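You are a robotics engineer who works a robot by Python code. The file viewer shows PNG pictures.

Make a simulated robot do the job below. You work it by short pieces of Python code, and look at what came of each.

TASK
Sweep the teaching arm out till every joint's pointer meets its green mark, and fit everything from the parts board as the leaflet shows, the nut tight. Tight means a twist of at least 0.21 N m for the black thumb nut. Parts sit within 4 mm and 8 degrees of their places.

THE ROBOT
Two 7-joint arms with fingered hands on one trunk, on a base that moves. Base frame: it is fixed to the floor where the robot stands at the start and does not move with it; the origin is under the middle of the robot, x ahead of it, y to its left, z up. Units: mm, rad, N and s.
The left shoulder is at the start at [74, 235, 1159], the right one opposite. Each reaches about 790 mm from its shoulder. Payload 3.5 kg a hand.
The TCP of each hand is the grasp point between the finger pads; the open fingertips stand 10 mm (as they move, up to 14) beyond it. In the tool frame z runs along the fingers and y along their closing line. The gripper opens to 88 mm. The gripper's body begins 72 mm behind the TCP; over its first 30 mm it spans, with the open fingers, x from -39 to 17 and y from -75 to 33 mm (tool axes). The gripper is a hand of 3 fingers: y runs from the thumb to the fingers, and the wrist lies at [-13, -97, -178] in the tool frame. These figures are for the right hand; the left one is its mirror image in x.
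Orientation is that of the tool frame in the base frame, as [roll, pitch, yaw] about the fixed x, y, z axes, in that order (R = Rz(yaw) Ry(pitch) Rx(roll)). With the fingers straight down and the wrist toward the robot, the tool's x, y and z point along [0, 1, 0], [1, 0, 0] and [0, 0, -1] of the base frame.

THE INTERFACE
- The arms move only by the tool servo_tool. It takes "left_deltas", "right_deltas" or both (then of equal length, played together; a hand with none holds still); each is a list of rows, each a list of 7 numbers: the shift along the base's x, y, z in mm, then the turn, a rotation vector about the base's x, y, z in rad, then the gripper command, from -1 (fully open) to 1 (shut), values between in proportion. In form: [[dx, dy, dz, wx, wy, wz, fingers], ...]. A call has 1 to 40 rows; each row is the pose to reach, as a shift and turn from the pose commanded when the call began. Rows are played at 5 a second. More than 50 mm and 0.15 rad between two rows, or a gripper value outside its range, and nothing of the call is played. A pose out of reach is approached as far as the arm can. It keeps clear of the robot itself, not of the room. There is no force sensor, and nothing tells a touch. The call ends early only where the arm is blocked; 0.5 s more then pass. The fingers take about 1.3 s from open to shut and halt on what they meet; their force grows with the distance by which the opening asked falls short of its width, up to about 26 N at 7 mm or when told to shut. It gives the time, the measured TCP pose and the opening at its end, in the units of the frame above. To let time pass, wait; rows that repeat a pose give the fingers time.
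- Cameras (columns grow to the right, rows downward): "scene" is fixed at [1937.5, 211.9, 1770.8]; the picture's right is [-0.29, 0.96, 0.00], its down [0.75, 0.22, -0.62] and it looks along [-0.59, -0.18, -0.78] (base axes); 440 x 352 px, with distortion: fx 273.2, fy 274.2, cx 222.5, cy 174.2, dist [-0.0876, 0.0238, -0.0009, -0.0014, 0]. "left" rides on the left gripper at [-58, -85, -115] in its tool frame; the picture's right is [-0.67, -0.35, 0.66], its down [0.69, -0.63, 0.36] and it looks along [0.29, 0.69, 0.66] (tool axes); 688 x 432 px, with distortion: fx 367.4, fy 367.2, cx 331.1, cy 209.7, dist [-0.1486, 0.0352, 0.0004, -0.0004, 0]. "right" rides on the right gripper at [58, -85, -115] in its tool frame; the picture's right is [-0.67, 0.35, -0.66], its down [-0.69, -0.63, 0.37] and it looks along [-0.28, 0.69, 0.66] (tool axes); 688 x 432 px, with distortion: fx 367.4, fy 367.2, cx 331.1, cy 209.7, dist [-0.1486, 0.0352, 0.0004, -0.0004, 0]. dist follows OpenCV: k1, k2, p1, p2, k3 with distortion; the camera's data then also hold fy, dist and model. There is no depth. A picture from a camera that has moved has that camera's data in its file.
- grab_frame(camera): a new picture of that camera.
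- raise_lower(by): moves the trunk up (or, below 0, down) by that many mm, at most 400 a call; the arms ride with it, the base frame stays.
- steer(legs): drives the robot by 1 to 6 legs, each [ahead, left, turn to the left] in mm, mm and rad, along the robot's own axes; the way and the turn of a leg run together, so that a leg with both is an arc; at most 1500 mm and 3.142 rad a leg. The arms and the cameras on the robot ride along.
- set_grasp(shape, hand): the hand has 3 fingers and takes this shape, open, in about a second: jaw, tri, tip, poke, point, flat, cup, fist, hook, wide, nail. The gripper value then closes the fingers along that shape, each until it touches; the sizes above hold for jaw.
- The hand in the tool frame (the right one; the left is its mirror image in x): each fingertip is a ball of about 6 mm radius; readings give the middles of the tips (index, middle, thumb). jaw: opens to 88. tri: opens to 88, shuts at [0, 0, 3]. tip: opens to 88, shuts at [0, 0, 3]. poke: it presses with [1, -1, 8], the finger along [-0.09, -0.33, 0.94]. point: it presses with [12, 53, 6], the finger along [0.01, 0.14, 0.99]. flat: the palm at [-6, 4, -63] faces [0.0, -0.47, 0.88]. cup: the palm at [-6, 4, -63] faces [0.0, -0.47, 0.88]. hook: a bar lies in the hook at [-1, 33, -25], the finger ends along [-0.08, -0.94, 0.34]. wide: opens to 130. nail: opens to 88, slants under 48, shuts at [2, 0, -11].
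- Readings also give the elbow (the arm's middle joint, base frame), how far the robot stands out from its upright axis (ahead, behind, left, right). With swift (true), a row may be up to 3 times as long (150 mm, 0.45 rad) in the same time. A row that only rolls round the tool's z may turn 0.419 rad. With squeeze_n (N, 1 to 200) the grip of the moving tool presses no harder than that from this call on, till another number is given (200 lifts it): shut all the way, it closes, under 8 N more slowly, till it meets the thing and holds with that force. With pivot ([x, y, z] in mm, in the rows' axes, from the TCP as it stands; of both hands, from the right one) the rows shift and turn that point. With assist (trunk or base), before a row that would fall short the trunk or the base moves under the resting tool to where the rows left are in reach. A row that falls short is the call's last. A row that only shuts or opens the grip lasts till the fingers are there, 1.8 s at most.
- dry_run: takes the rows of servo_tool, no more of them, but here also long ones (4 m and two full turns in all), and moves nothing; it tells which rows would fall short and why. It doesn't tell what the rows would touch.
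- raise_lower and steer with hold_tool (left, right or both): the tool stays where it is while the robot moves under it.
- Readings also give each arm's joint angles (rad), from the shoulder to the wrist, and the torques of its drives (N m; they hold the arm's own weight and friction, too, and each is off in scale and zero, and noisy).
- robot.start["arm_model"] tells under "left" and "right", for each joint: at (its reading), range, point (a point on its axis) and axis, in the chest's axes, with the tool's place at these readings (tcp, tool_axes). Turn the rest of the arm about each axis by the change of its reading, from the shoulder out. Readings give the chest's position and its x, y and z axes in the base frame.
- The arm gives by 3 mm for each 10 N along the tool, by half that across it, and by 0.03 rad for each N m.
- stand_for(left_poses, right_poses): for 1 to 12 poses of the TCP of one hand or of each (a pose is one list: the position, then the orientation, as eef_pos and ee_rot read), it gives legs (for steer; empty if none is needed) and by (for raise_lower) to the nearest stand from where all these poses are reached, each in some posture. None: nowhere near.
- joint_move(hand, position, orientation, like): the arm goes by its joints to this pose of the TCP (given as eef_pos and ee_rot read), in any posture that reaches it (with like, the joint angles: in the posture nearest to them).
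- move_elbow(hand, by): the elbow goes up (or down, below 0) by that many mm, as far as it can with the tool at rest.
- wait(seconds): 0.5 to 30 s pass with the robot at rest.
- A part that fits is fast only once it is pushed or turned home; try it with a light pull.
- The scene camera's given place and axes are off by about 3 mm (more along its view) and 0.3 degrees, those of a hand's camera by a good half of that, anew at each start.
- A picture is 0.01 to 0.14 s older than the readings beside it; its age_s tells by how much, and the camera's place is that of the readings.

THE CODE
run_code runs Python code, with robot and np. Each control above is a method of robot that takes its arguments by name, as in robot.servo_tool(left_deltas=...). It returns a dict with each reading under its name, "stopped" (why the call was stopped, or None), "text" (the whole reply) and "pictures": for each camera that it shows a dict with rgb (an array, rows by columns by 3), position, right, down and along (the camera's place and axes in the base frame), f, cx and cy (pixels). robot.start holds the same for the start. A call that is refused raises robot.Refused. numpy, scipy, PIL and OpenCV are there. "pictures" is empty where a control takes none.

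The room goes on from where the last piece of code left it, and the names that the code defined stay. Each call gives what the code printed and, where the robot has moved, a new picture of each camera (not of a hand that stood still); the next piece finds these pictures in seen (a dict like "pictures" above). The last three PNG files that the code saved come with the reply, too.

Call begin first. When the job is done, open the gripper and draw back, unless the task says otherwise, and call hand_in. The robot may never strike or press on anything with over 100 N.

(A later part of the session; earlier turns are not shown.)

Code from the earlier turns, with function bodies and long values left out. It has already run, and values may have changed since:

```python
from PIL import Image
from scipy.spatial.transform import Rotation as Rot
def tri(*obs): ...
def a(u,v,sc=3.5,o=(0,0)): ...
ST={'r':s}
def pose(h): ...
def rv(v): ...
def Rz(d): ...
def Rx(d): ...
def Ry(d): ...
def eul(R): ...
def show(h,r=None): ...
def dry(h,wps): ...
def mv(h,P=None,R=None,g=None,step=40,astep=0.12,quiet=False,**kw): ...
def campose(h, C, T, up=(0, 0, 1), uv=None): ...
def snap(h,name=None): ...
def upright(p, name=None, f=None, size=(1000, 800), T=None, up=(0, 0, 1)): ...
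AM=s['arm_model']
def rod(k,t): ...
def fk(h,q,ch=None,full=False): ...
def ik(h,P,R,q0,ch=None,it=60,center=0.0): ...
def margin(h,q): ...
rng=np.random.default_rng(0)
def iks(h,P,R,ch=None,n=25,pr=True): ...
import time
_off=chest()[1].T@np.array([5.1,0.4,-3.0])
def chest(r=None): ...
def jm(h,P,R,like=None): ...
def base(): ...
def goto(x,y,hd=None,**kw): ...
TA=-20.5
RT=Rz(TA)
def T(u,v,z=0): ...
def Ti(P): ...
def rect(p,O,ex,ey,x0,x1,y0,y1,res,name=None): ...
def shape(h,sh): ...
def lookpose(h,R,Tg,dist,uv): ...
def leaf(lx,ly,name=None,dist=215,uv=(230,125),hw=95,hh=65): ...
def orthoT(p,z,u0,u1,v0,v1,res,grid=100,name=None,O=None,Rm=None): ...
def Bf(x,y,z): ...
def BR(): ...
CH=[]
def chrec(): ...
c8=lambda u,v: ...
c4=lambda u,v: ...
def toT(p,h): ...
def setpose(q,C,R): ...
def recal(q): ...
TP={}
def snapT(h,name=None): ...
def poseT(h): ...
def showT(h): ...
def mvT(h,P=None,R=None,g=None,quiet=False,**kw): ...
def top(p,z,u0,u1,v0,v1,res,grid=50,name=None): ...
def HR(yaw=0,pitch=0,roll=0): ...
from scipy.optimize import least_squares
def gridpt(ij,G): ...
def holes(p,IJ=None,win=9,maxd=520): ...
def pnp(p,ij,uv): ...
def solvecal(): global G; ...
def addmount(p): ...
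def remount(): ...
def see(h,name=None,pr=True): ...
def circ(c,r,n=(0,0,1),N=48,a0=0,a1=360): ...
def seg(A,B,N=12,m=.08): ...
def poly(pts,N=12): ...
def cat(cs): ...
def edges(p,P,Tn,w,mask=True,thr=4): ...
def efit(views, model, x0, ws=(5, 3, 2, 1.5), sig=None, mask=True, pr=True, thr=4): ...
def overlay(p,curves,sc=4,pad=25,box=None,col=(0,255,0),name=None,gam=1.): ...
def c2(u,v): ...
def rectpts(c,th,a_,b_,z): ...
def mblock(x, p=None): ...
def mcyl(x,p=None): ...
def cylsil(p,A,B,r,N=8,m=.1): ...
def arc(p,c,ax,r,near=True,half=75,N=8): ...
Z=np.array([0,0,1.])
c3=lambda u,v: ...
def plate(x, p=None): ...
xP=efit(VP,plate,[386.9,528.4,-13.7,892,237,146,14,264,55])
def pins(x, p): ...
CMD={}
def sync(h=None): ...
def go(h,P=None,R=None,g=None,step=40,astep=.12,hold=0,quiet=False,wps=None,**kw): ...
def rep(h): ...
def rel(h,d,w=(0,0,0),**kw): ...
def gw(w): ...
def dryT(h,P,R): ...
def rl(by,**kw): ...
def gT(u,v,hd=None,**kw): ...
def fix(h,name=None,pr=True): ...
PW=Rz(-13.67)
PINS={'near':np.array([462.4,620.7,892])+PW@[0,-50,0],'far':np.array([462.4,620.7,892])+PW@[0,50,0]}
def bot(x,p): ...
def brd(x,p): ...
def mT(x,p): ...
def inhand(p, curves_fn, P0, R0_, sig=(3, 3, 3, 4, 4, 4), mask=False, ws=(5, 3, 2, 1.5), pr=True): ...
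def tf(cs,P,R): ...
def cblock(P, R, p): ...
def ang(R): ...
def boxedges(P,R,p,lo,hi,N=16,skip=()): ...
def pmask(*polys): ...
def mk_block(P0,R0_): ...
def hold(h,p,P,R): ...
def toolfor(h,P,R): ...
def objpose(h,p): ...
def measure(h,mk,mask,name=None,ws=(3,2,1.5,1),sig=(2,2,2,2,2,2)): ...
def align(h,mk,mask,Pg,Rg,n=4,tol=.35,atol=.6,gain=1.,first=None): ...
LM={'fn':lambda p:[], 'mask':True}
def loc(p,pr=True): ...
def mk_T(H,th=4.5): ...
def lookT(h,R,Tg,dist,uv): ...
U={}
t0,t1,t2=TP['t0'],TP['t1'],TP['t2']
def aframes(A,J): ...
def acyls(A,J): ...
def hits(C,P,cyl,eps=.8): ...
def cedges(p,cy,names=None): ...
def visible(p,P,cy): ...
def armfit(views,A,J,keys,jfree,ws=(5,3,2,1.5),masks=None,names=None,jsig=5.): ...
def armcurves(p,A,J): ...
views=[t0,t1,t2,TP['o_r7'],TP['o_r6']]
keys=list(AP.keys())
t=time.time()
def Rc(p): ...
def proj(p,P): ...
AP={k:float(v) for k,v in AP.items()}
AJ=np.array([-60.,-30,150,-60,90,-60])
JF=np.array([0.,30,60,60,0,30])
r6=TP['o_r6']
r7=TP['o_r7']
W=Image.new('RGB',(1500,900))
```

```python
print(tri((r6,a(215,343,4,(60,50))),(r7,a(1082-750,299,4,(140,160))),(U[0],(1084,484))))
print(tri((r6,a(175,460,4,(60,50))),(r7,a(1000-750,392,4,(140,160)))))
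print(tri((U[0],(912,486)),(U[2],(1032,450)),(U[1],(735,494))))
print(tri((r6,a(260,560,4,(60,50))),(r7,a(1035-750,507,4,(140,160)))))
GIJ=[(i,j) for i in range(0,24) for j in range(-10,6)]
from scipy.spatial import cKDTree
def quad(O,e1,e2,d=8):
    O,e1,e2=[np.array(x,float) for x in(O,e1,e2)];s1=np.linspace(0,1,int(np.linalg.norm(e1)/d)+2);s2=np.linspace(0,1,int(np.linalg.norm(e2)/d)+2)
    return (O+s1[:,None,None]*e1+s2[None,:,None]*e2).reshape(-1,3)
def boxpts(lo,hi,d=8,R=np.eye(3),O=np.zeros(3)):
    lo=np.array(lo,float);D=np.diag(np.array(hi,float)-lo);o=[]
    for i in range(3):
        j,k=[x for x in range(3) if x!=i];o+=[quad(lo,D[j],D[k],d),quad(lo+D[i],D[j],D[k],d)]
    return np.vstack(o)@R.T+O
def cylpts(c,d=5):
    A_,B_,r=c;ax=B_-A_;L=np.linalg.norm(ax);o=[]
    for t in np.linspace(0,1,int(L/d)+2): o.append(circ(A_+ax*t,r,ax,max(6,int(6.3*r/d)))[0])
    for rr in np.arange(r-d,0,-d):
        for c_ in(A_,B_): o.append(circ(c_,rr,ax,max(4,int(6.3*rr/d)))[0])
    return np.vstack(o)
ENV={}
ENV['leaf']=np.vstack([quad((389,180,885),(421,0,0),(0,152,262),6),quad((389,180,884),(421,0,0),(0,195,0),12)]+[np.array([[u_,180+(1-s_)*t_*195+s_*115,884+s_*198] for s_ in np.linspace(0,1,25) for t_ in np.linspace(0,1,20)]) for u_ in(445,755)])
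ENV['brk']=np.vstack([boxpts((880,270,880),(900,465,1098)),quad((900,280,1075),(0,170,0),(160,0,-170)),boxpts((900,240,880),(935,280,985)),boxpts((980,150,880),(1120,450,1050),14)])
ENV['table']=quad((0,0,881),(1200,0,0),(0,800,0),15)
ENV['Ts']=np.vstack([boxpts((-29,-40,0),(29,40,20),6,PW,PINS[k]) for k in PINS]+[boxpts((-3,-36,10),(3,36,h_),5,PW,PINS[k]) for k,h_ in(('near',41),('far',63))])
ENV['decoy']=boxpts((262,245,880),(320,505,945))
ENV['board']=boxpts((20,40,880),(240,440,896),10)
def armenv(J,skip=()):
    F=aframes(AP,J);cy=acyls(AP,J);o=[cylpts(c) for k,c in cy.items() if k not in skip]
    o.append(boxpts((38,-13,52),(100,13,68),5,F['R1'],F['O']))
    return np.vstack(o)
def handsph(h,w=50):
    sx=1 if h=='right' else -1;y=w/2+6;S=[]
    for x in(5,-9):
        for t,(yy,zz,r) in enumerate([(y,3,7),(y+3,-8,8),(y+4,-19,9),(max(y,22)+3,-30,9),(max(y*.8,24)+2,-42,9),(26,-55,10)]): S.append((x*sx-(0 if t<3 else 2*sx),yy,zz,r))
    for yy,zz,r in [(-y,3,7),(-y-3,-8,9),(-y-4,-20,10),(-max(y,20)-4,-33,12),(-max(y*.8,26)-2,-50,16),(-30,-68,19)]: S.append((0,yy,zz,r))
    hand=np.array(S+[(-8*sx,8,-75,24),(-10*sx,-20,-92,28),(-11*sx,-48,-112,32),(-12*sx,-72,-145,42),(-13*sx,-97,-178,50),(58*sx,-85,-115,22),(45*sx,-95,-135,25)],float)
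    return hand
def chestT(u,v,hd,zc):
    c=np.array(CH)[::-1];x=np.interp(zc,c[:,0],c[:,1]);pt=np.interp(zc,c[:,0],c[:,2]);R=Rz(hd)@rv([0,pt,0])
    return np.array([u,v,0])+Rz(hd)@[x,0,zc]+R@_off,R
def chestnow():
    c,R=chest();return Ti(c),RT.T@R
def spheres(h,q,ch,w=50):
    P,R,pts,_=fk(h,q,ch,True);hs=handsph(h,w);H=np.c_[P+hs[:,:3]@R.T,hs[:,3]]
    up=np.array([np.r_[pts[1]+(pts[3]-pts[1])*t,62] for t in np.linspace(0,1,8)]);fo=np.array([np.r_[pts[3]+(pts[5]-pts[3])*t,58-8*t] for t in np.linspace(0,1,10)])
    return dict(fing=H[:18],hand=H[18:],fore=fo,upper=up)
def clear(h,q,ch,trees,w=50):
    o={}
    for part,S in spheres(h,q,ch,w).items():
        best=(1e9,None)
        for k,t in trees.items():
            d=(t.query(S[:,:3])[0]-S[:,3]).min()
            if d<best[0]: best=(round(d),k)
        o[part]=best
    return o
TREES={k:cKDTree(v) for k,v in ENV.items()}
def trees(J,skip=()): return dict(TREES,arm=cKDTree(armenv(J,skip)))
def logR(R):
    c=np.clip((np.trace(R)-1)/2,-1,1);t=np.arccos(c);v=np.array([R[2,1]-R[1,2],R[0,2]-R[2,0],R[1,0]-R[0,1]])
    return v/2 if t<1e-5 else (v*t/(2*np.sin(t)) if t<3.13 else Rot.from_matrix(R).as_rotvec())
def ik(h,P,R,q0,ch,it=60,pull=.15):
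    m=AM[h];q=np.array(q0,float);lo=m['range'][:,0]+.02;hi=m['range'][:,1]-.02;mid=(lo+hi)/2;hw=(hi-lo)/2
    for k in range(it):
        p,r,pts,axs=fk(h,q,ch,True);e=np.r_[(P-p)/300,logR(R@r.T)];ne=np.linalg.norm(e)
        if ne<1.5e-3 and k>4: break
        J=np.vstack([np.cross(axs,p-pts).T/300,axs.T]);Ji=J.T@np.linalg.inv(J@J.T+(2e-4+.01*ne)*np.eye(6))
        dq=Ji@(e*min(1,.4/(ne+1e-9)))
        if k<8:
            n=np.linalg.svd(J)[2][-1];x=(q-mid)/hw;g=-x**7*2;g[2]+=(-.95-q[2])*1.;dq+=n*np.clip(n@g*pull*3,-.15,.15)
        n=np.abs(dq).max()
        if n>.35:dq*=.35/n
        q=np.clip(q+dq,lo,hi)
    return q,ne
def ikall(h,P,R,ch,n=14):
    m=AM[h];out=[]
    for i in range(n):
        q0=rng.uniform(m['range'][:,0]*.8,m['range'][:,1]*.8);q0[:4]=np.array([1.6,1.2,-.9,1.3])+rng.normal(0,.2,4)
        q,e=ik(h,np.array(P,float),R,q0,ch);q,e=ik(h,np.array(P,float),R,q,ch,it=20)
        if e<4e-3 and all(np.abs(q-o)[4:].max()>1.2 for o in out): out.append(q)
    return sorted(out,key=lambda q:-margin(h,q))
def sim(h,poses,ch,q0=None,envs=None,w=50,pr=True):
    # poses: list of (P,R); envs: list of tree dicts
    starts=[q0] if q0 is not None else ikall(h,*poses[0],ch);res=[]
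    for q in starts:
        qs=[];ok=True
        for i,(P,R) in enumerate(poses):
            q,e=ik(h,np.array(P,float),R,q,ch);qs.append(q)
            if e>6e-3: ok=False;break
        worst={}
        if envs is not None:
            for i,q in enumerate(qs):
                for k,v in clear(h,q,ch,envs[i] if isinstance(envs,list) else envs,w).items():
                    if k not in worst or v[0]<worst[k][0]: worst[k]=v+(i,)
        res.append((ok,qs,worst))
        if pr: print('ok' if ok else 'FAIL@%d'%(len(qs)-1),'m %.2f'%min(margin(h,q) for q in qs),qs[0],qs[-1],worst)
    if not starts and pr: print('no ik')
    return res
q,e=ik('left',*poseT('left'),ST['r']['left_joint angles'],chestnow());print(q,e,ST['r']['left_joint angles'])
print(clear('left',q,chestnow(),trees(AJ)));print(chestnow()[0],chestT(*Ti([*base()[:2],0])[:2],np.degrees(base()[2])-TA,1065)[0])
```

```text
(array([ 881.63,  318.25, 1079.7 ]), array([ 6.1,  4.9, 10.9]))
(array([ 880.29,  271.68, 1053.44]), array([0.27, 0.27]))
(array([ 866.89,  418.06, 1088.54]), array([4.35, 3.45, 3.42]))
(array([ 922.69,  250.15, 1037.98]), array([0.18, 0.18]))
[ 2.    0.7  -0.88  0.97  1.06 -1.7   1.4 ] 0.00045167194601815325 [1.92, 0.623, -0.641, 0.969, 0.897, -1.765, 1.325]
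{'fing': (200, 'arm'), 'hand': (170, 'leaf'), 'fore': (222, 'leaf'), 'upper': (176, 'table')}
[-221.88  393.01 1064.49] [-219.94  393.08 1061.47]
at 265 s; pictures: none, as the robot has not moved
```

```python
ENV['brk']=np.vstack([boxpts((876,268,880),(896,465,1088)),quad((896,280,1065),(0,170,0),(160,0,-160)),boxpts((890,235,880),(935,280,1040)),boxpts((980,150,880),(1120,450,1030),14)])
TREES={k:cKDTree(v) for k,v in ENV.items()}
def Jw(**k):
    J=AJ.copy()
    for a_,b_ in k.items(): J[int(a_[1])-1]=b_
    return J
def elbowgrip(J,tilt=30,back=0):
    F=aframes(AP,J);R=F['R1']@Rx(tilt)@HR(180);return F['E']-F['R1'][:,1]*20-R[:,2]*(back+1),R
Js=[Jw(j1=j) for j in(-60,-40,-20,0)]+[Jw(j1=0,j2=j) for j in(-10,10,30)]
envs=[trees(J,('el-',)) for J in Js]
for st in [(900,-255,180,1300),(800,-300,150,1300),(700,-310,125,1300),(600,-290,90,1250)]:
  for tilt in (30,50):
    print(st,tilt);sim('right',[elbowgrip(J,tilt) for J in Js],chestT(*st),envs=envs,w=56)
```

```text
(900, -255, 180, 1300) 30
ok m 0.27 [ 0.28  0.74  1.15  1.87  0.53 -2.53  0.61] [-0.56  1.33  0.94  1.3   1.5  -1.29 -0.2 ] {'fing': (5, 'arm', 0), 'hand': (42, 'arm', 0), 'fore': (32, 'leaf', 0), 'upper': (28, 'leaf', 0)}
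FAIL@1 m 0.02 [ 0.58  2.41 -1.29  1.88  1.63 -1.22  1.5 ] [ 0.51  2.55 -1.47  1.98  1.31 -0.63  1.19] {'fing': (1, 'arm', 1), 'hand': (29, 'arm', 1), 'fore': (131, 'arm', 1), 'upper': (274, 'brk', 1)}
FAIL@1 m 0.02 [ 0.33  2.45 -1.18  1.87 -2.05  1.07 -2.23] [ 0.35  2.55 -1.42  1.98 -2.13  0.52 -2.16] {'fing': (-4, 'arm', 1), 'hand': (23, 'arm', 1), 'fore': (127, 'arm', 1), 'upper': (271, 'brk', 0)}
(900, -255, 180, 1300) 50
ok m 0.26 [ 0.2   0.71  0.97  1.84  0.23 -2.39  0.45] [-0.58  1.21  0.89  1.56  1.03 -1.17 -0.11] {'fing': (5, 'arm', 0), 'hand': (33, 'arm', 0), 'fore': (30, 'leaf', 0), 'upper': (27, 'leaf', 0)}
FAIL@2 m 0.02 [ 0.39  2.26 -1.09  1.85  1.65 -1.64  1.61] [ 0.27  2.55 -1.55  2.09  0.26 -0.59  1.84] {'fing': (-2, 'arm', 2), 'hand': (21, 'arm', 2), 'fore': (98, 'leaf', 2), 'upper': (269, 'leaf', 0)}
FAIL@2 m 0.02 [ 0.01  2.36 -0.87  1.83 -2.27  1.43 -2.37] [ 0.85  2.55 -1.77  2.09 -2.84  0.72 -2.32] {'fing': (5, 'arm', 0), 'hand': (25, 'leaf', 2), 'fore': (92, 'leaf', 2), 'upper': (268, 'brk', 0)}
(800, -300, 150, 1300) 30
ok m 0.25 [ 0.73  1.68 -0.71  1.57  1.47 -1.79  1.31] [ 1.02  1.44 -0.89  0.85  1.89 -0.97 -0.57] {'fing': (5, 'arm', 0), 'hand': (42, 'arm', 0), 'fore': (133, 'leaf', 6), 'upper': (165, 'leaf', 6)}
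ok m 0.10 [0.5  0.96 0.33 1.55 2.32 2.35 2.35] [1.01 0.79 0.87 0.85 2.76 1.64 1.33] {'fing': (5, 'arm', 0), 'hand': (42, 'arm', 0), 'fore': (43, 'brk', 2), 'upper': (41, 'brk', 1)}
FAIL@2 m 0.02 [ 1.24  1.75 -1.35  1.58 -2.63  1.64 -2.8 ] [ 0.15  2.17 -0.71  1.58 -1.59  0.44 -2.98] {'fing': (5, 'arm', 0), 'hand': (42, 'arm', 0), 'fore': (139, 'arm', 0), 'upper': (246, 'brk', 0)}
(800, -300, 150, 1300) 50
ok m 0.02 [ 0.52  1.1  -0.03  1.52  2.25  2.4   2.38] [0.81 0.62 0.83 1.22 2.84 1.43 1.33] {'fing': (5, 'arm', 0), 'hand': (33, 'arm', 0), 'fore': (42, 'brk', 2), 'upper': (38, 'brk', 2)}
FAIL@6 m 0.02 [ 0.82  1.52 -0.8   1.54  1.35 -2.15  1.36] [-1.13  2.55  0.13  1.02  1.02  0.08  0.72] {'fing': (-4, 'arm', 6), 'hand': (33, 'arm', 0), 'fore': (111, 'leaf', 0), 'upper': (176, 'brk', 0)}
FAIL@6 m 0.02 [ 1.64  1.59 -1.91  1.55 -2.84  1.83 -2.88] [-1.13  2.55  0.15  1.02 -2.2  -0.07 -2.29] {'fing': (-2, 'arm', 6), 'hand': (33, 'arm', 0), 'fore': (111, 'leaf', 0), 'upper': (236, 'leaf', 0)}
(700, -310, 125, 1300) 30
FAIL@5 m 0.09 [ 1.21  1.16 -0.97  1.23  1.28 -1.69  0.99] [ 1.47  0.85 -0.86  0.12  2.   -1.2  -1.13] {'fing': (5, 'arm', 0), 'hand': (39, 'arm', 5), 'fore': (139, 'arm', 0), 'upper': (193, 'brk', 0)}
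FAIL@1 m 0.02 [ 1.63  1.23 -1.73  1.24 -2.42  1.37 -2.86] [ 1.83  1.38 -2.08  1.35 -2.06  0.85 -2.98] {'fing': (5, 'arm', 0), 'hand': (42, 'arm', 0), 'fore': (139, 'arm', 0), 'upper': (263, 'leaf', 0)}
(700, -310, 125, 1300) 50
ok m 0.64 [ 1.13  1.   -0.85  1.22  0.98 -1.94  0.95] [ 1.27  0.93 -0.94  0.67  1.49 -0.7  -0.85] {'fing': (5, 'arm', 0), 'hand': (33, 'arm', 0), 'fore': (104, 'leaf', 6), 'upper': (155, 'brk', 0)}
ok m 0.02 [ 0.94  0.7  -0.22  1.21  2.32  1.99  2.45] [1.24 0.42 0.83 0.67 2.84 1.11 1.2 ] {'fing': (5, 'arm', 0), 'hand': (33, 'arm', 0), 'fore': (81, 'brk', 2), 'upper': (90, 'brk', 1)}
FAIL@4 m 0.02 [ 1.74  1.07 -2.    1.23 -2.59  1.51 -2.85] [ 1.94  1.26 -2.55  1.12 -2.84 -0.2  -2.08] {'fing': (5, 'arm', 0), 'hand': (33, 'arm', 0), 'fore': (111, 'leaf', 0), 'upper': (256, 'leaf', 0)}
(600, -290, 90, 1250) 30
no ik
(600, -290, 90, 1250) 50
no ik
at 265 s; pictures: none, as the robot has not moved
```

```python
def BT(x,y,z):
    b_=Ti([*base()[:2],0]);return b_+Rz(np.degrees(base()[2])-TA)@np.array([x,y,z],float)
def hdT(): return np.degrees(base()[2])-TA
def zc(): return ST['r']['chest position'][2]
def park(h,dz=80,x=450):
    return go(h,BT(x,240 if h=='left' else -240,zc()+dz),HR(hdT()))
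go('left',(250,620,1230),HR(0));rl(200)
park('left');park('right')
gT(-480,385,0);gT(-720,330,0);gT(-650,-750,0)
```

```text
l t 268.5 [ 249.96  620.11 1229.7 ] err [-0.04  0.11 -0.3 ] [ 0.1 -0.   0.2] w 80.9 q [ 2.05  1.2  -0.78  1.57  2.41 -2.46  1.75]
chest [-290.85  391.86 1274.6 ] 1.9 [-351.0, 103.0] [586.0, 251.0, 465.0, 556.0] None [ 248.55  619.9  1427.4 ] [ 153.81  123.16 1360.  ]
l t 272.8 [ 179.64  634.6  1358.3 ] err [ 3.07 -0.38  3.7 ] [-0.1 -0.   0.1] w 80.9 q [ 1.87  1.41 -1.13  1.87  2.19 -1.86  1.51]
r t 274.5 [ 177.4   156.01 1357.4 ] err [-1.94  1.02  2.8 ] [-0.1  0.   0.1] w 86.4 q [ 1.77  1.38 -1.    1.88  2.2  -1.95  1.56]
base [356.6, 216.3, -0.359] None t 276.3
  T [-477.63  385.44] -0.1
base [108.7, 251.2, -0.359] None t 278.7
  T [-722.05  331.31] -0.1
base [-222.4, -794.5, -0.39] None t 284.8
  T [-665.97 -764.12] -1.8
at 285 s; pictures: scene, right, left
```

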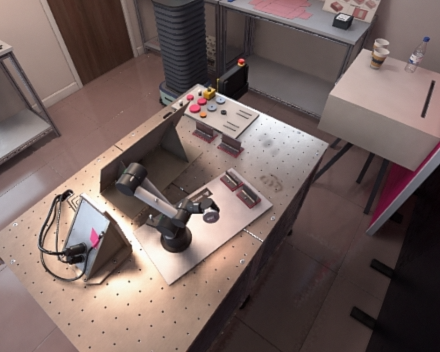

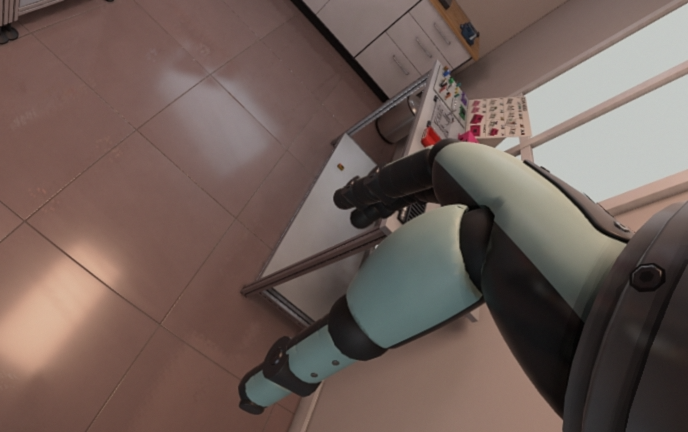

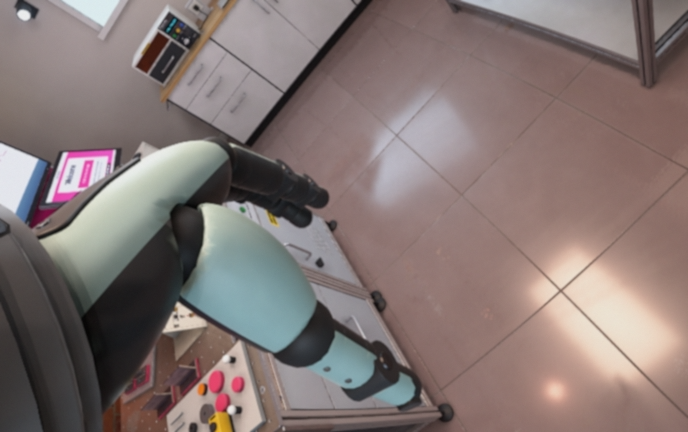

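```python
gT(750,-720,150);gT(790,-450,150)
rl(1300-zc())
```

```text
base [1134.7, -1271.0, 2.235] None t 300.6
  T [ 772.06 -735.18] 148.6
base [1253.3, -1006.7, 2.272] None t 303.5
  T [ 790.59 -446.08] 150.7
chest [ 805.33 -454.66 1299.9 ] 1.2 [-375.0, 80.0] [520.0, 264.0, 527.0, 527.0] None [ 270.9  -431.02 1382.7 ] [ 508.67  -15.87 1381.1 ]
at 305 s; pictures: scene, right, left
```

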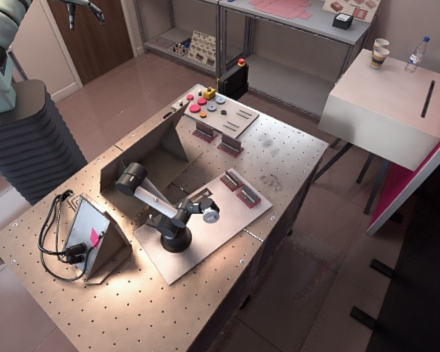

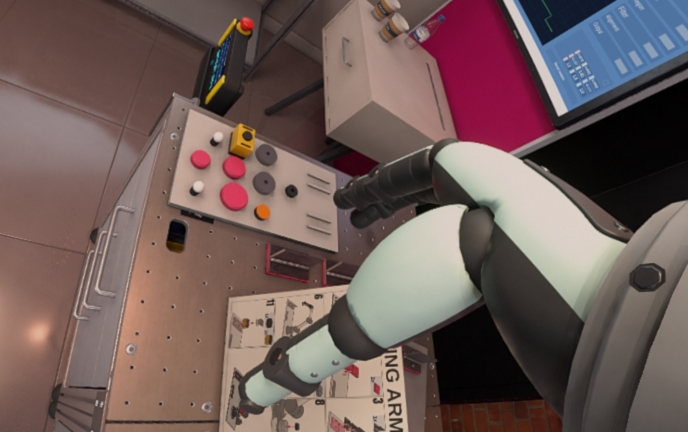

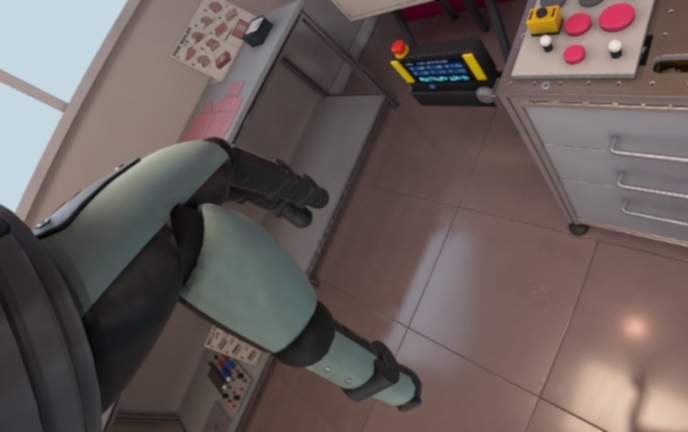

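```python
gT(800,-345,150);gT(800,-312,150)
def check(h,P,R,J,skip=(),w=50,n=8):
    P0,R0_=CMD[h];wv=logR(R@R0_.T);poses=[(P0+(np.array(P)-P0)*t,rv(wv*t)@R0_) for t in np.linspace(0,1,n)]
    return sim(h,poses,chestnow(),np.array(ST['r'][h+'_joint angles']),trees(J,skip),w)
def now(h,J,skip=(),w=None):
    print(clear(h,np.array(ST['r'][h+'_joint angles']),chestnow(),trees(J,skip),w or ST['r'][h+'_grip_width']))
P,R=elbowgrip(AJ,30,110);check('right',P,R,AJ);print(dryT('right',P,R))
```

```text
base [1297.6, -911.8, 2.256] None t 308.6
  T [ 798.85 -341.68] 149.8
base [1304.7, -883.5, 2.257] None t 310.4
  T [ 795.59 -312.68] 149.8
ok m 0.63 [ 1.8   1.39 -1.06  1.88  2.19 -1.91  1.53] [ 1.28  1.58 -1.02  1.39  1.62 -2.04  1.29] {'fing': (73, 'arm', 7), 'hand': (130, 'arm', 7), 'fore': (210, 'arm', 7), 'upper': (223, 'leaf', 7)}
every row is in reach
at 310 s; pictures: scene, right, left
```

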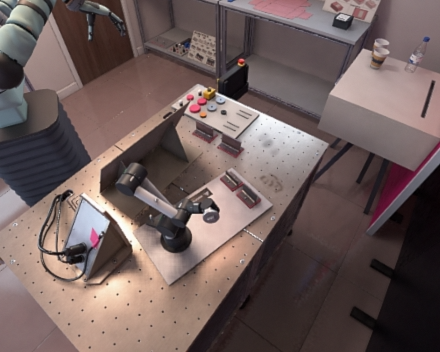

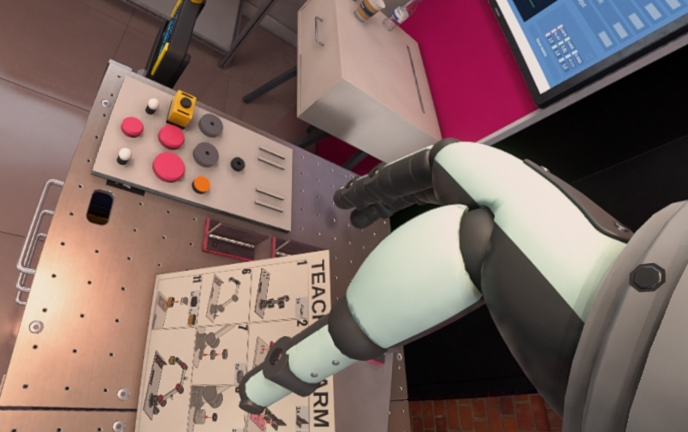

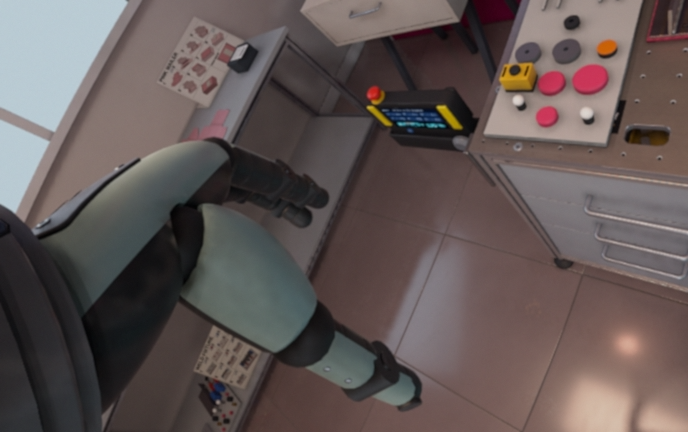

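```python
LM['fn']=lambda p:[]
go('right',P,R,-1);p=fix('right','e0');now('right',AJ)
overlay(p,armcurves(p,AP,AJ),sc=2.2,box=(0,0,688,432),name='a.png',gam=.7)
go('right',(800,400,1330),Ry(-10)@Rx(35)@HR(80));p=fix('right','e1');now('right',AJ)
overlay(p,armcurves(p,AP,AJ),sc=2.2,box=(0,0,688,432),name='b.png',gam=.7)
```

```text
r t 315.0 [ 718.81  447.47 1277.6 ] err [-0.22  0.41 -1.39] [ 0.1 -0.2 -0.2] w 86.4 q [ 1.49  1.61 -1.32  1.4   1.64 -1.93  1.29]
loc n 0 0 tcp [ 720.55  448.1  1278.28] d [0. 0. 0.] [0. 0. 0.]
{'fing': (77, 'arm'), 'hand': (128, 'arm'), 'fore': (213, 'arm'), 'upper': (241, 'leaf')}
r t 318.4 [ 798.52  400.19 1332.9 ] err [-1.48  0.19  2.9 ] [-0.2 -0.1  0.3] w 86.4 q [ 1.41  2.1  -1.29  2.1   1.25 -1.84  2.09]
loc n 0 0 tcp [ 799.12  400.72 1335.66] d [0. 0. 0.] [0. 0. 0.]
{'fing': (122, 'arm'), 'hand': (188, 'arm'), 'fore': (246, 'leaf'), 'upper': (296, 'brk')}
at 318 s; pictures: scene, right, a.png, b.png
```

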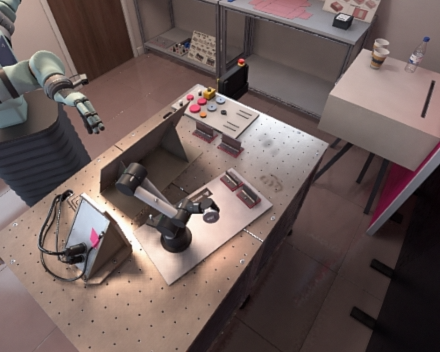

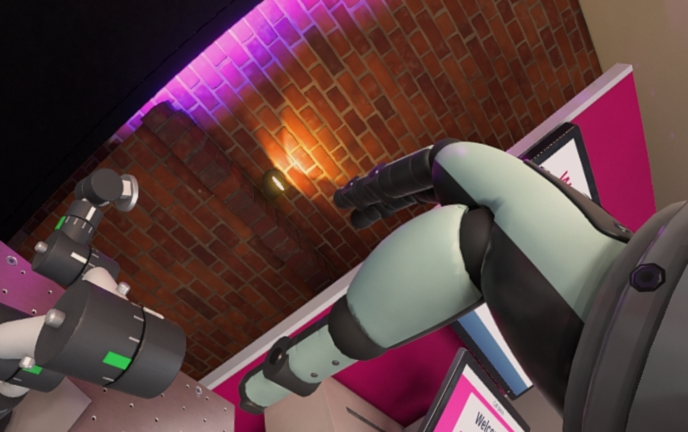

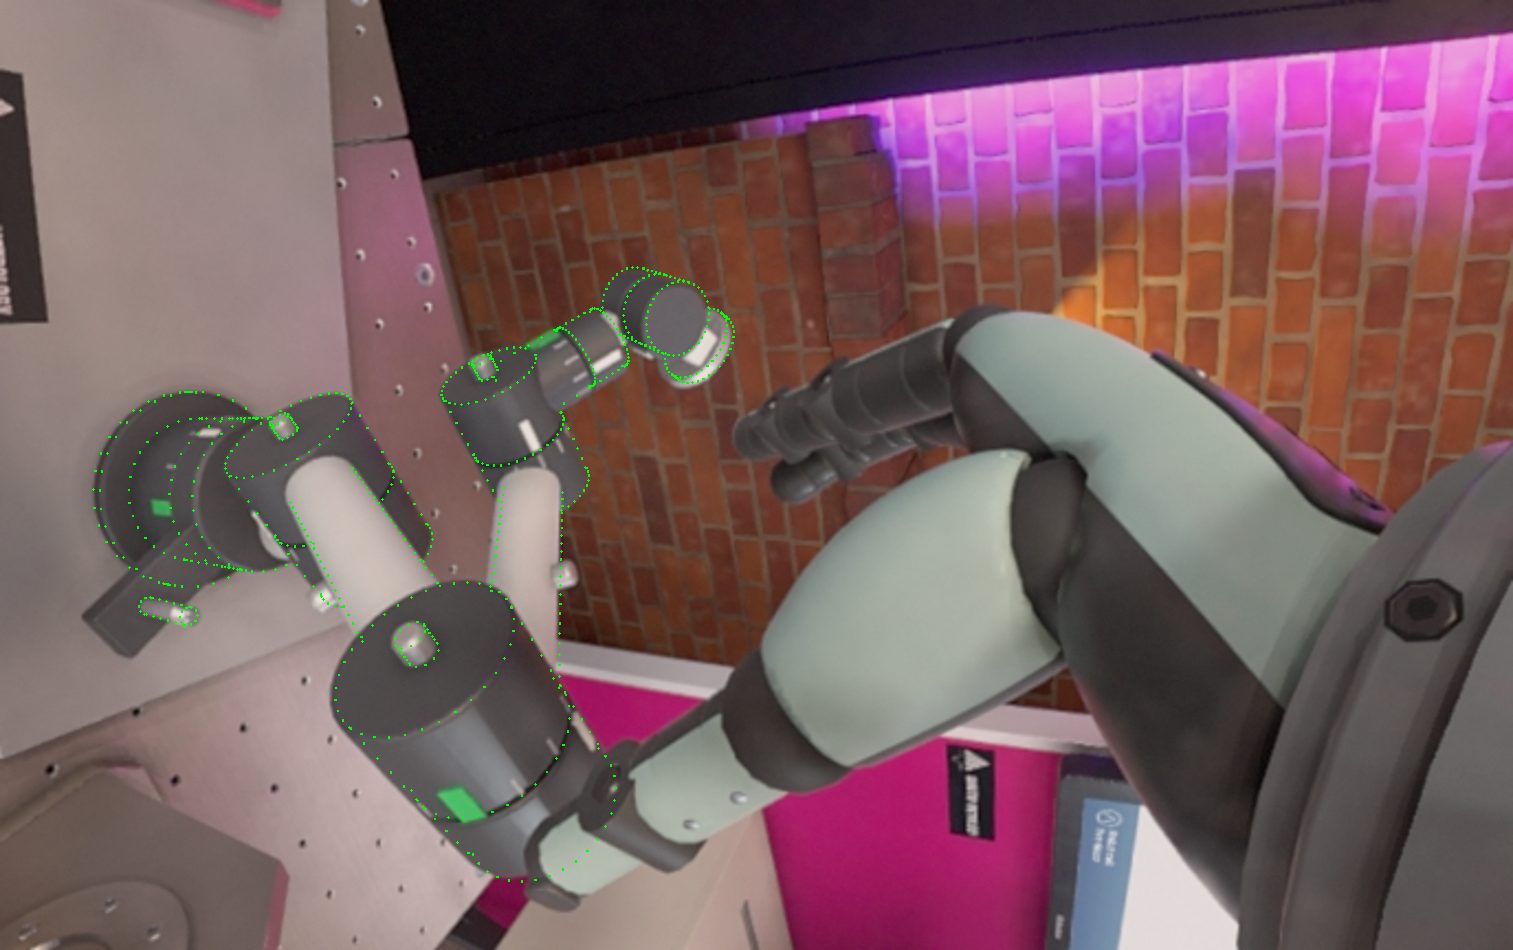

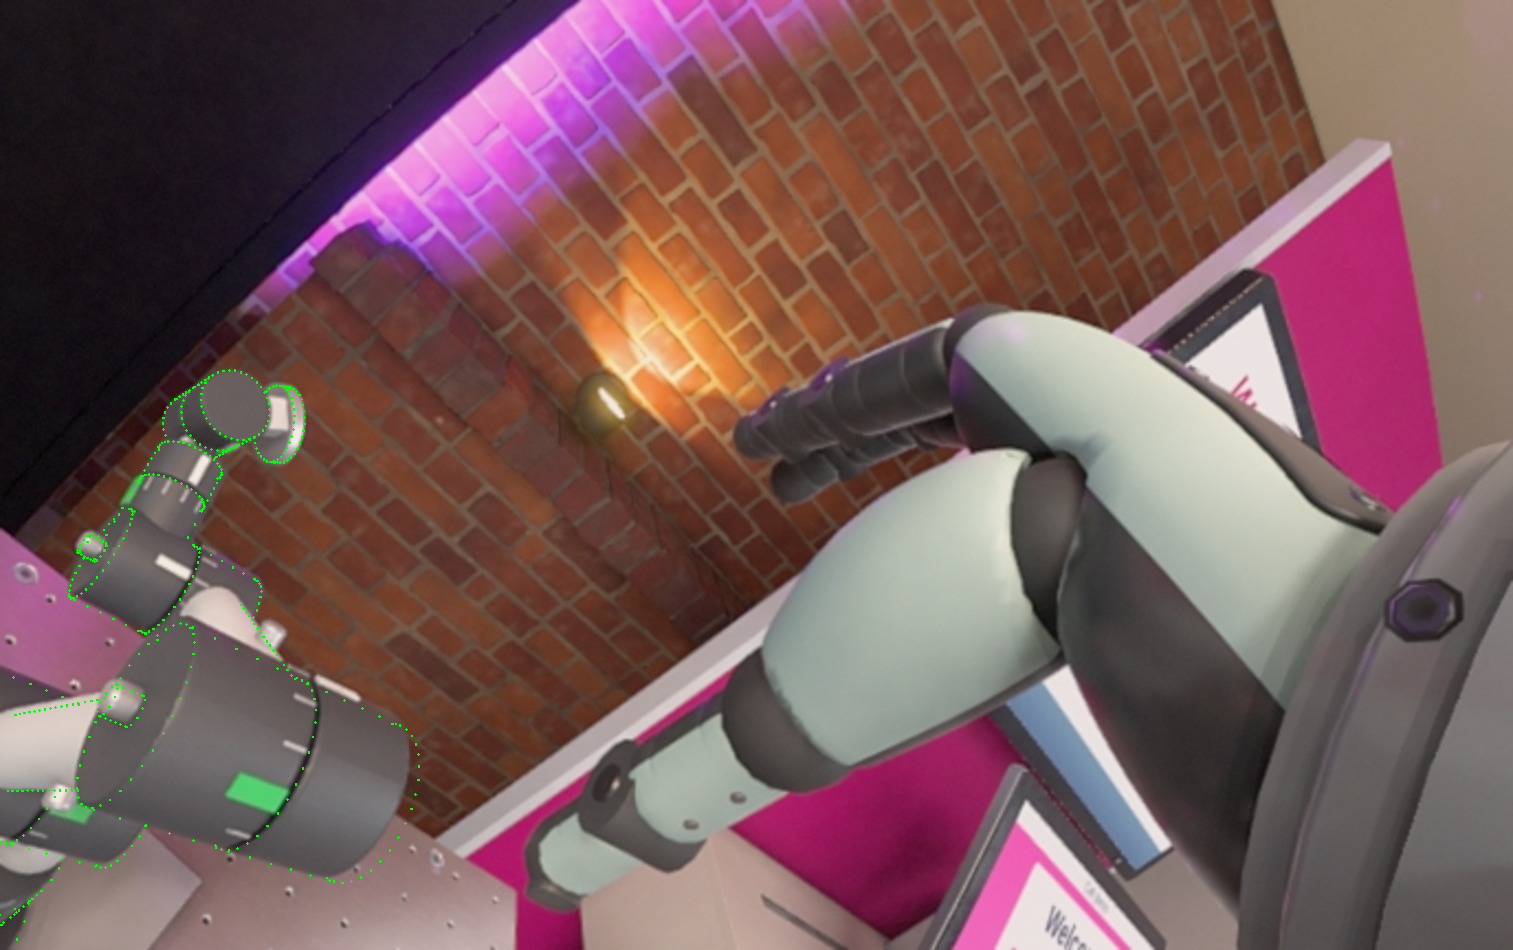

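```python
AP['w3']=40.
go('right',*elbowgrip(AJ,30,110));go('right',*elbowgrip(AJ,30,45),step=25);p=fix('right');now('right',AJ)
go('right',*elbowgrip(AJ,30,0),step=12);p=fix('right');now('right',AJ)
go('right',g=gw(62),hold=1);go('right',g=1,squeeze_n=18);print(ST['r']['right_fingertips'],ST['r']['right_joint torques'])
p=see('right');overlay(p,armcurves(p,AP,AJ),sc=2.2,box=(0,0,688,432),name='a.png',gam=.7)
```

```text
r t 322.3 [ 719.67  445.76 1272.7 ] err [ 0.63 -1.3  -6.29] [-0.4 -0.1 -0.1] w 86.4 q [ 1.53  1.61 -1.37  1.41  1.66 -1.93  1.29]
r t 323.3 [ 750.    454.86 1217.7 ] err [-0.23 -1.34 -5.  ] [-0.1  0.1 -0.1] w 86.4 q [ 1.39  1.7  -1.4   1.49  1.56 -1.72  1.28]
loc n 2 0 tcp [ 750.46  456.25 1218.22] d [-0.93 -0.32 -0.71] [-0.03  0.16 -0.03]
{'fing': (24, 'arm'), 'hand': (61, 'arm'), 'fore': (158, 'arm'), 'upper': (246, 'leaf')}
r t 325.5 [ 771.57  461.43 1183.4 ] err [-0.25 -1.1  -0.33] [ 0.1 -0.3 -0.1] w 86.4 q [ 1.31  1.73 -1.43  1.52  1.49 -1.61  1.28]
loc n 4 0 tcp [ 770.75  461.48 1184.77] d [-0.81 -0.31  0.13] [ 0.02  0.07 -0.01]
{'fing': (15, 'arm'), 'hand': (23, 'arm'), 'fore': (123, 'arm'), 'upper': (247, 'brk')}
r t 327.5 [ 771.38  461.36 1183.4 ] err [ 0.63 -0.12 -1.37] [0. 0. 0.] w 61.9 q [ 1.31  1.73 -1.43  1.52  1.49 -1.61  1.28]
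r t 328.6 [ 770.95  461.94 1183.1 ] err [ 0.19  0.47 -1.67] [0. 0. 0.] w 50.4 q [ 1.31  1.73 -1.43  1.52  1.49 -1.6   1.28]
[[4.2, 32.0, 3.4], [-9.1, 33.3, 3.6], [0.1, -30.6, 3.6]] [9.08, 3.87, 7.69, -1.8, -0.01, -0.38, 0.08]
loc n 4 0 tcp [ 770.79  462.29 1184.48] d [-0.72 -0.08  0.29] [0.05 0.04 0.01]
at 329 s; pictures: scene, right, a.png
```

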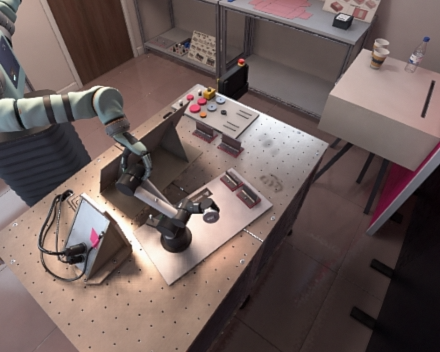

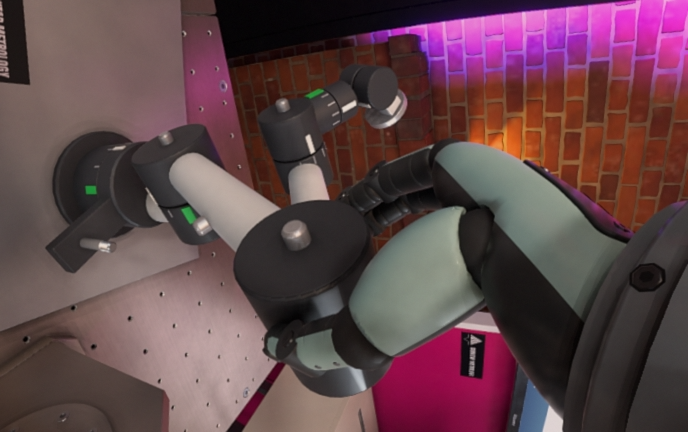

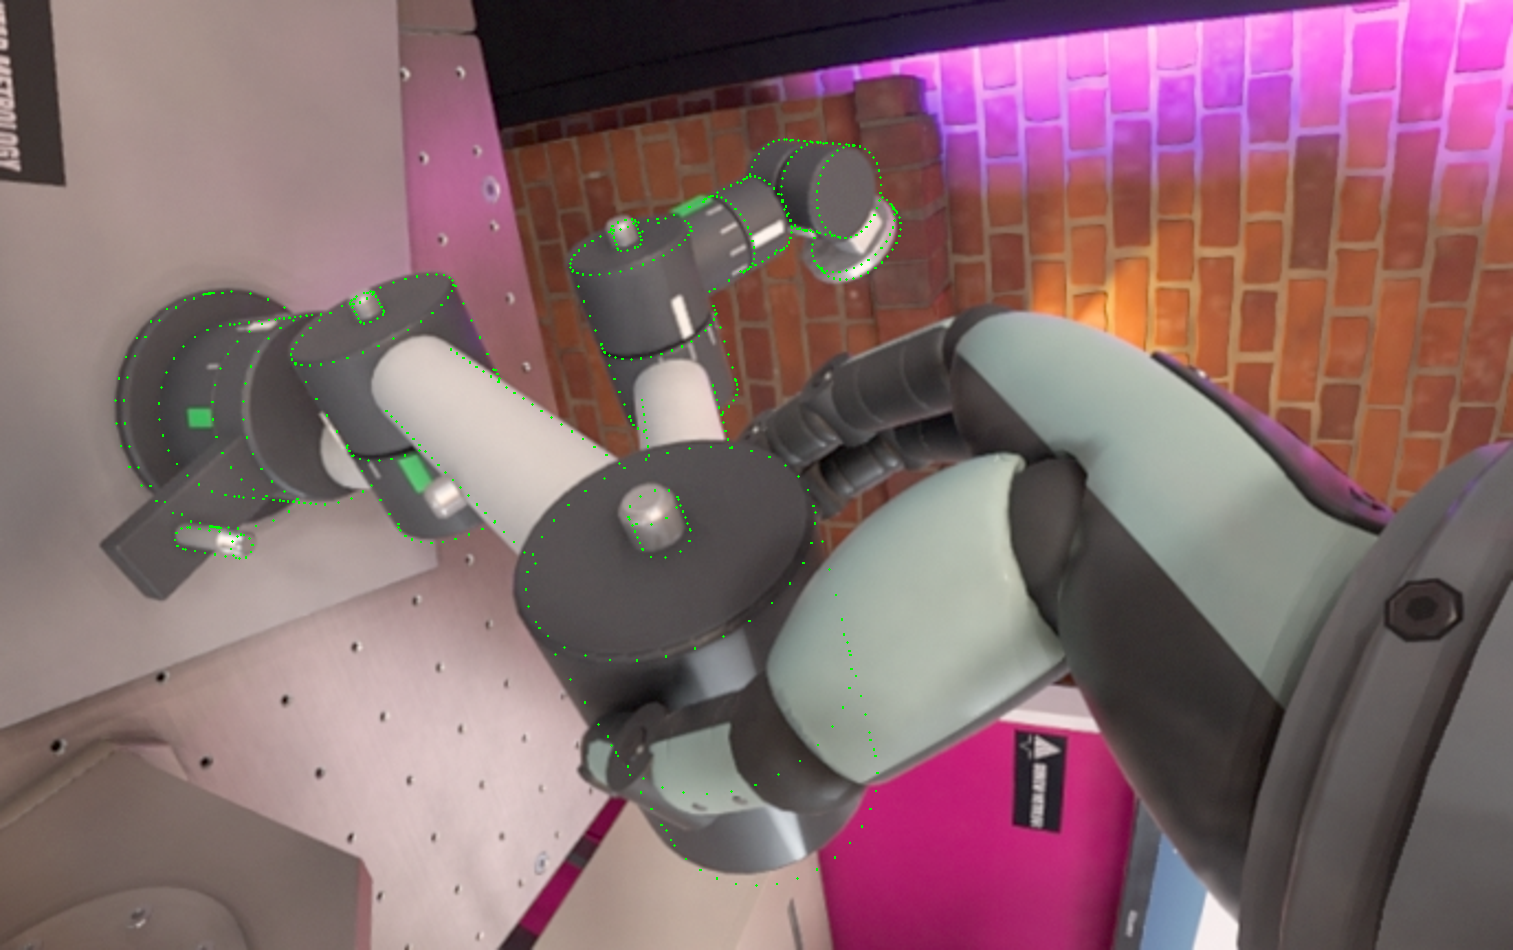

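```python
LINK=dict(flange0=0,base=0,tur=1,tailpin=1,shpin=2,upper=2,elpin=2,fore=3,wrpin=4,r5a=4,r5b=5,fl=6);LINK.update({'sh+':1,'sh-':2,'el-':2,'el+':3,'wr+':3,'wr-':4,'w6+':5,'w6-':6})
_ac=acyls
def acyls(A,J):
    c=_ac(A,J);F=aframes(A,J);y=F['R1'][:,1];c['el+']=(F['E'],F['E']+y*35,A['r3']);return c
def linkT(J):
    F=aframes(AP,J);return [(F['O'],np.eye(3)),(F['O'],F['R1']),(F['S'],F['R2']),(F['E'],F['R3']),(F['W'],F['R4']),(F['W5'],F['R5']),(F['W6'],F['R6'])]
EXTRA={}
def jfit(views,J,free=range(6),ws=(6,3,2,1.5),mask=True,sig=5.,shift=1.,pr=True):
    J=np.array(J,float);free=list(free);x=np.r_[J[free],np.zeros(3)];x0=x.copy();sg=np.r_[np.broadcast_to(sig,len(free)),[shift]*3]
    for w in ws:
        Jc=J.copy();Jc[free]=x[:-3];cy=acyls(AP,Jc);L0=linkT(Jc);D=[]
        for p in views:
            Ps=[];Ts=[];Ls=[]
            for k in cy:
                P,Tn=cedges(p,cy,[k]);Ps.append(P);Ts.append(Tn);Ls+=[LINK[k]]*len(P)
            P,Tn,Ls=np.vstack(Ps),np.vstack(Ts),np.array(Ls);v=visible(p,P,dict(cy,**EXTRA));P,Tn,Ls=P[v],Tn[v],Ls[v]
            t,nn,ok=edges(p,P+x[-3:],Tn,w,mask,3);P,Ls=P[ok],Ls[ok]
            Pl=np.zeros_like(P)
            for l in range(7): Pl[Ls==l]=(P[Ls==l]-L0[l][0])@L0[l][1]
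            D.append((p,Pl,Ls,t[ok],nn[ok]))
        def f(x):
            Jc=J.copy();Jc[free]=x[:-3];L=linkT(Jc);o=[];Rs=np.array([l[1] for l in L]);Os=np.array([l[0] for l in L])
            for p,Pl,Ls,t,nn in D:
                P=np.einsum('nij,nj->ni',Rs[Ls],Pl)+Os[Ls]+x[-3:];o.append(((proj(p,P)-t)*nn).sum(1)/.4)
            return np.concatenate(o)
        def ff(x):
            r=f(x);s_=max(w/3,.4)/.4;return np.r_[np.sign(r)*s_*np.sqrt(np.log1p((r/s_)**2)),(x-x0)/sg]
        x=least_squares(ff,x,x_scale=sg,max_nfev=20).x
    e=f(x)*.4;J[free]=x[:-3]
    if pr: print('J',J,'shift',x[-3:],'n',len(e),'in %.2f'%(np.abs(e)<.7).mean())
    return J
def swing(h,C,ax,deg,dstep=2.5,rot=1.,**kw):
    P0,R0_=CMD[h];n=max(1,int(np.ceil(abs(deg)/dstep)));wps=[]
    for i in range(1,n+1):
        w=np.array(ax,float)*np.radians(deg*i/n);wps.append((C+rv(w)@(P0-C),rv(w*rot)@R0_,None))
    return go(h,wps=wps,**kw)
MG=pmask([(688,195),(630,215),(500,140),(435,133),(370,160),(332,195),(375,235),(345,285),(340,310),(295,315),(260,335),(262,362),(330,378),(400,362),(485,305),(560,432),(688,432)])
t=time.time();jfit([p],AJ,mask=MG);print(time.time()-t)
O1=aframes(AP,AJ)['O']
swing('right',O1,Z,10);print(ST['r']['right_joint torques'])
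p=see('right');J=jfit([p],Jw(j1=-52),mask=MG,ws=(10,6,3,2,1.5))
overlay(p,armcurves(p,AP,J)+plate(xP),sc=2.2,box=(0,0,688,432),name='a.png',gam=.7)
```

```text
J [-60.59 -30.38 150.49 -59.17  89.97 -63.44] shift [-1.66 -0.4  -0.08] n 637 in 0.65
0.9995710849761963
r t 331.9 [ 778.19  461.98 1185.1 ] err [-9.49 -2.02  0.33] [ 0.1  0.3 -0.2] w 47.9 q [ 1.26  1.84 -1.42  1.61  1.43 -1.39  1.09]
[3.29, 11.45, 2.97, -5.84, -1.04, -2.86, -0.35]
loc n 5 0 tcp [ 778.07  462.79 1186.48] d [-0.78 -0.17  0.04] [ 0.05  0.08 -0.05]
J [-58.07 -30.55 150.45 -52.94  90.6  -32.03] shift [-1.84 -1.01  1.52] n 477 in 0.57
at 332 s; pictures: scene, right, left, a.png
```

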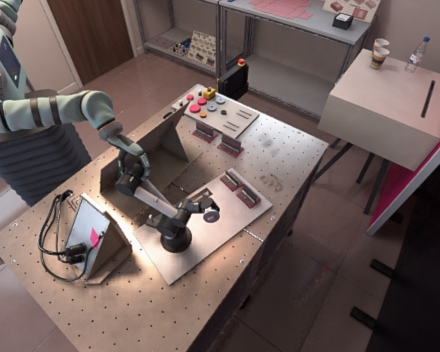

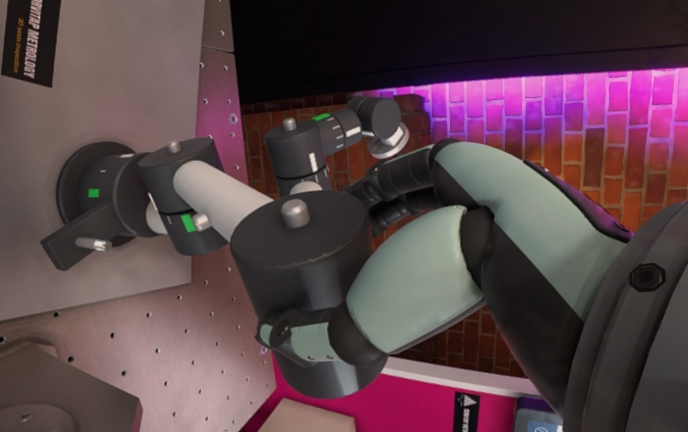

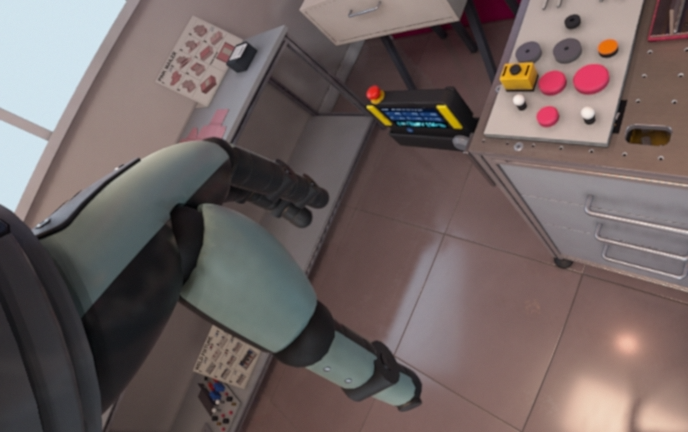

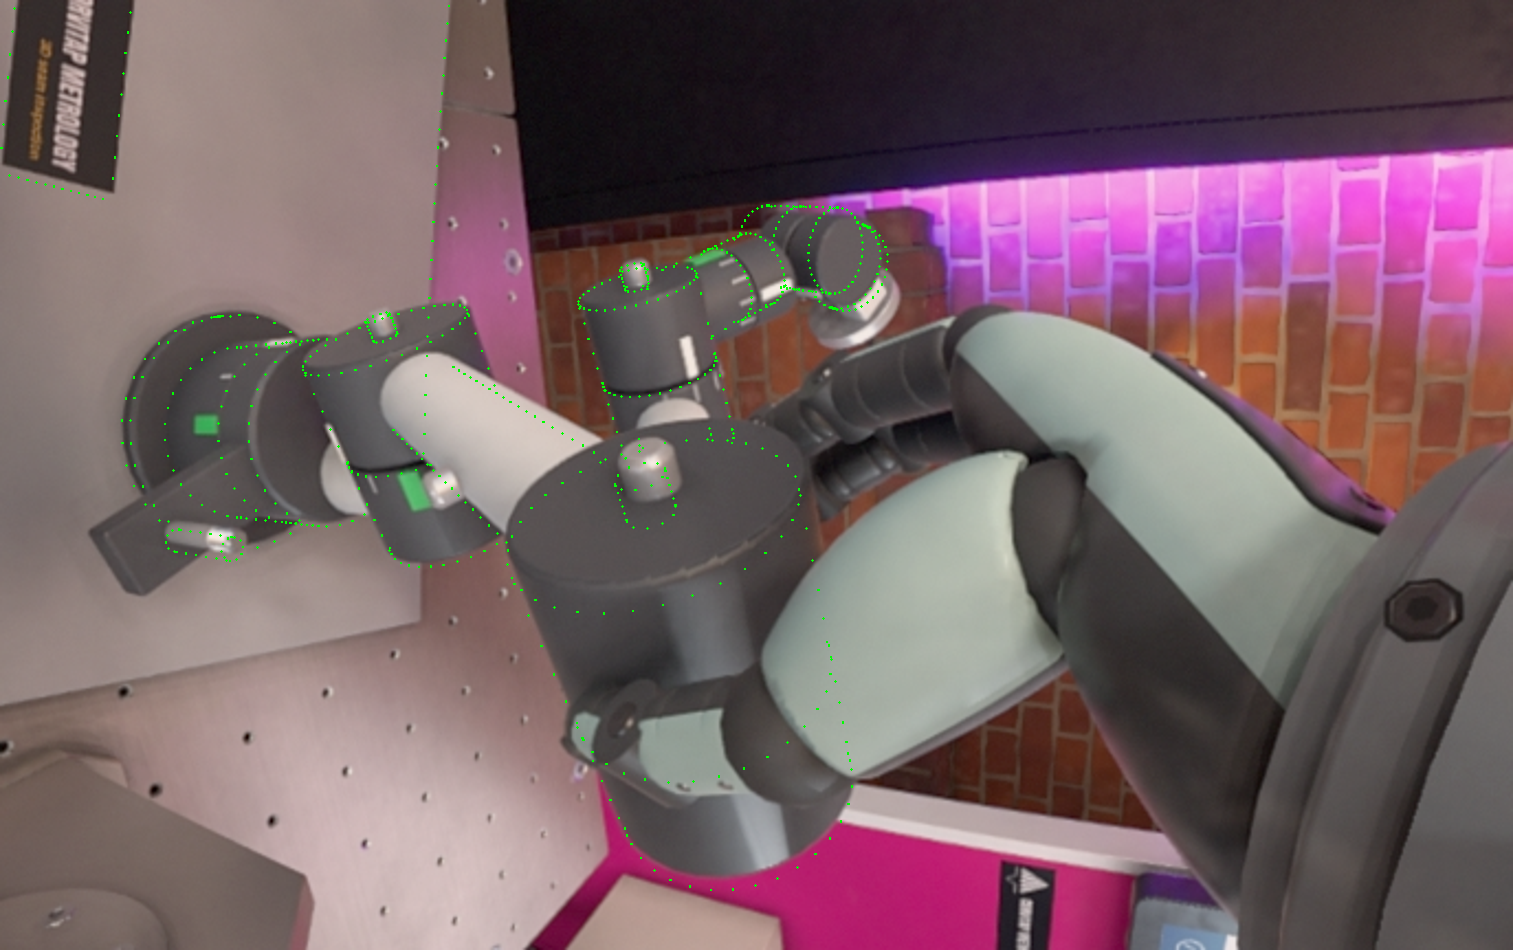

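```python
def wrench(h,tau0,tau=None,q=None):
    q=np.array(ST['r'][h+'_joint angles']) if q is None else q;tau=np.array(ST['r'][h+'_joint torques']) if tau is None else tau
    p,r,pts,axs=fk(h,q,chestnow(),True);Jv=np.cross(axs,p-pts)/1000
    d=tau-np.array(tau0);F=np.linalg.lstsq(Jv,d,rcond=None)[0];W=np.linalg.lstsq(np.c_[Jv,axs],d,rcond=None)[0]
    return F,W
print(wrench('right',[9.08,3.87,7.69,-1.8,-0.01,-0.38,0.08]))
swing('right',O1,Z,-10);print(ST['r']['right_joint torques'])
p=see('right');J=jfit([p],AJ,mask=MG)
overlay(p,armcurves(p,AP,J)+plate(xP),sc=2.2,box=(0,0,688,432),name='a.png',gam=.7)
```

```text
(array([15.78,  3.44, -3.19]), array([17.27,  3.19, -4.43,  0.43,  0.55,  0.51]))
r t 335.1 [ 773.42  463.62 1183.9 ] err [ 2.67  2.14 -0.87] [ 0.5  0.4 -0.1] w 46.0 q [ 1.29  1.74 -1.41  1.53  1.48 -1.6   1.29]
[10.11, 2.95, 8.47, -1.47, 0.23, 0.0, 0.1]
loc n 5 0 tcp [ 772.09  462.56 1184.77] d [-0.84 -0.24  0.25] [ 0.06  0.04 -0.03]
J [-59.72 -30.34 150.46 -59.25  90.37 -63.44] shift [-2.44 -1.16  0.47] n 642 in 0.62
at 335 s; pictures: scene, right, left, a.png
```

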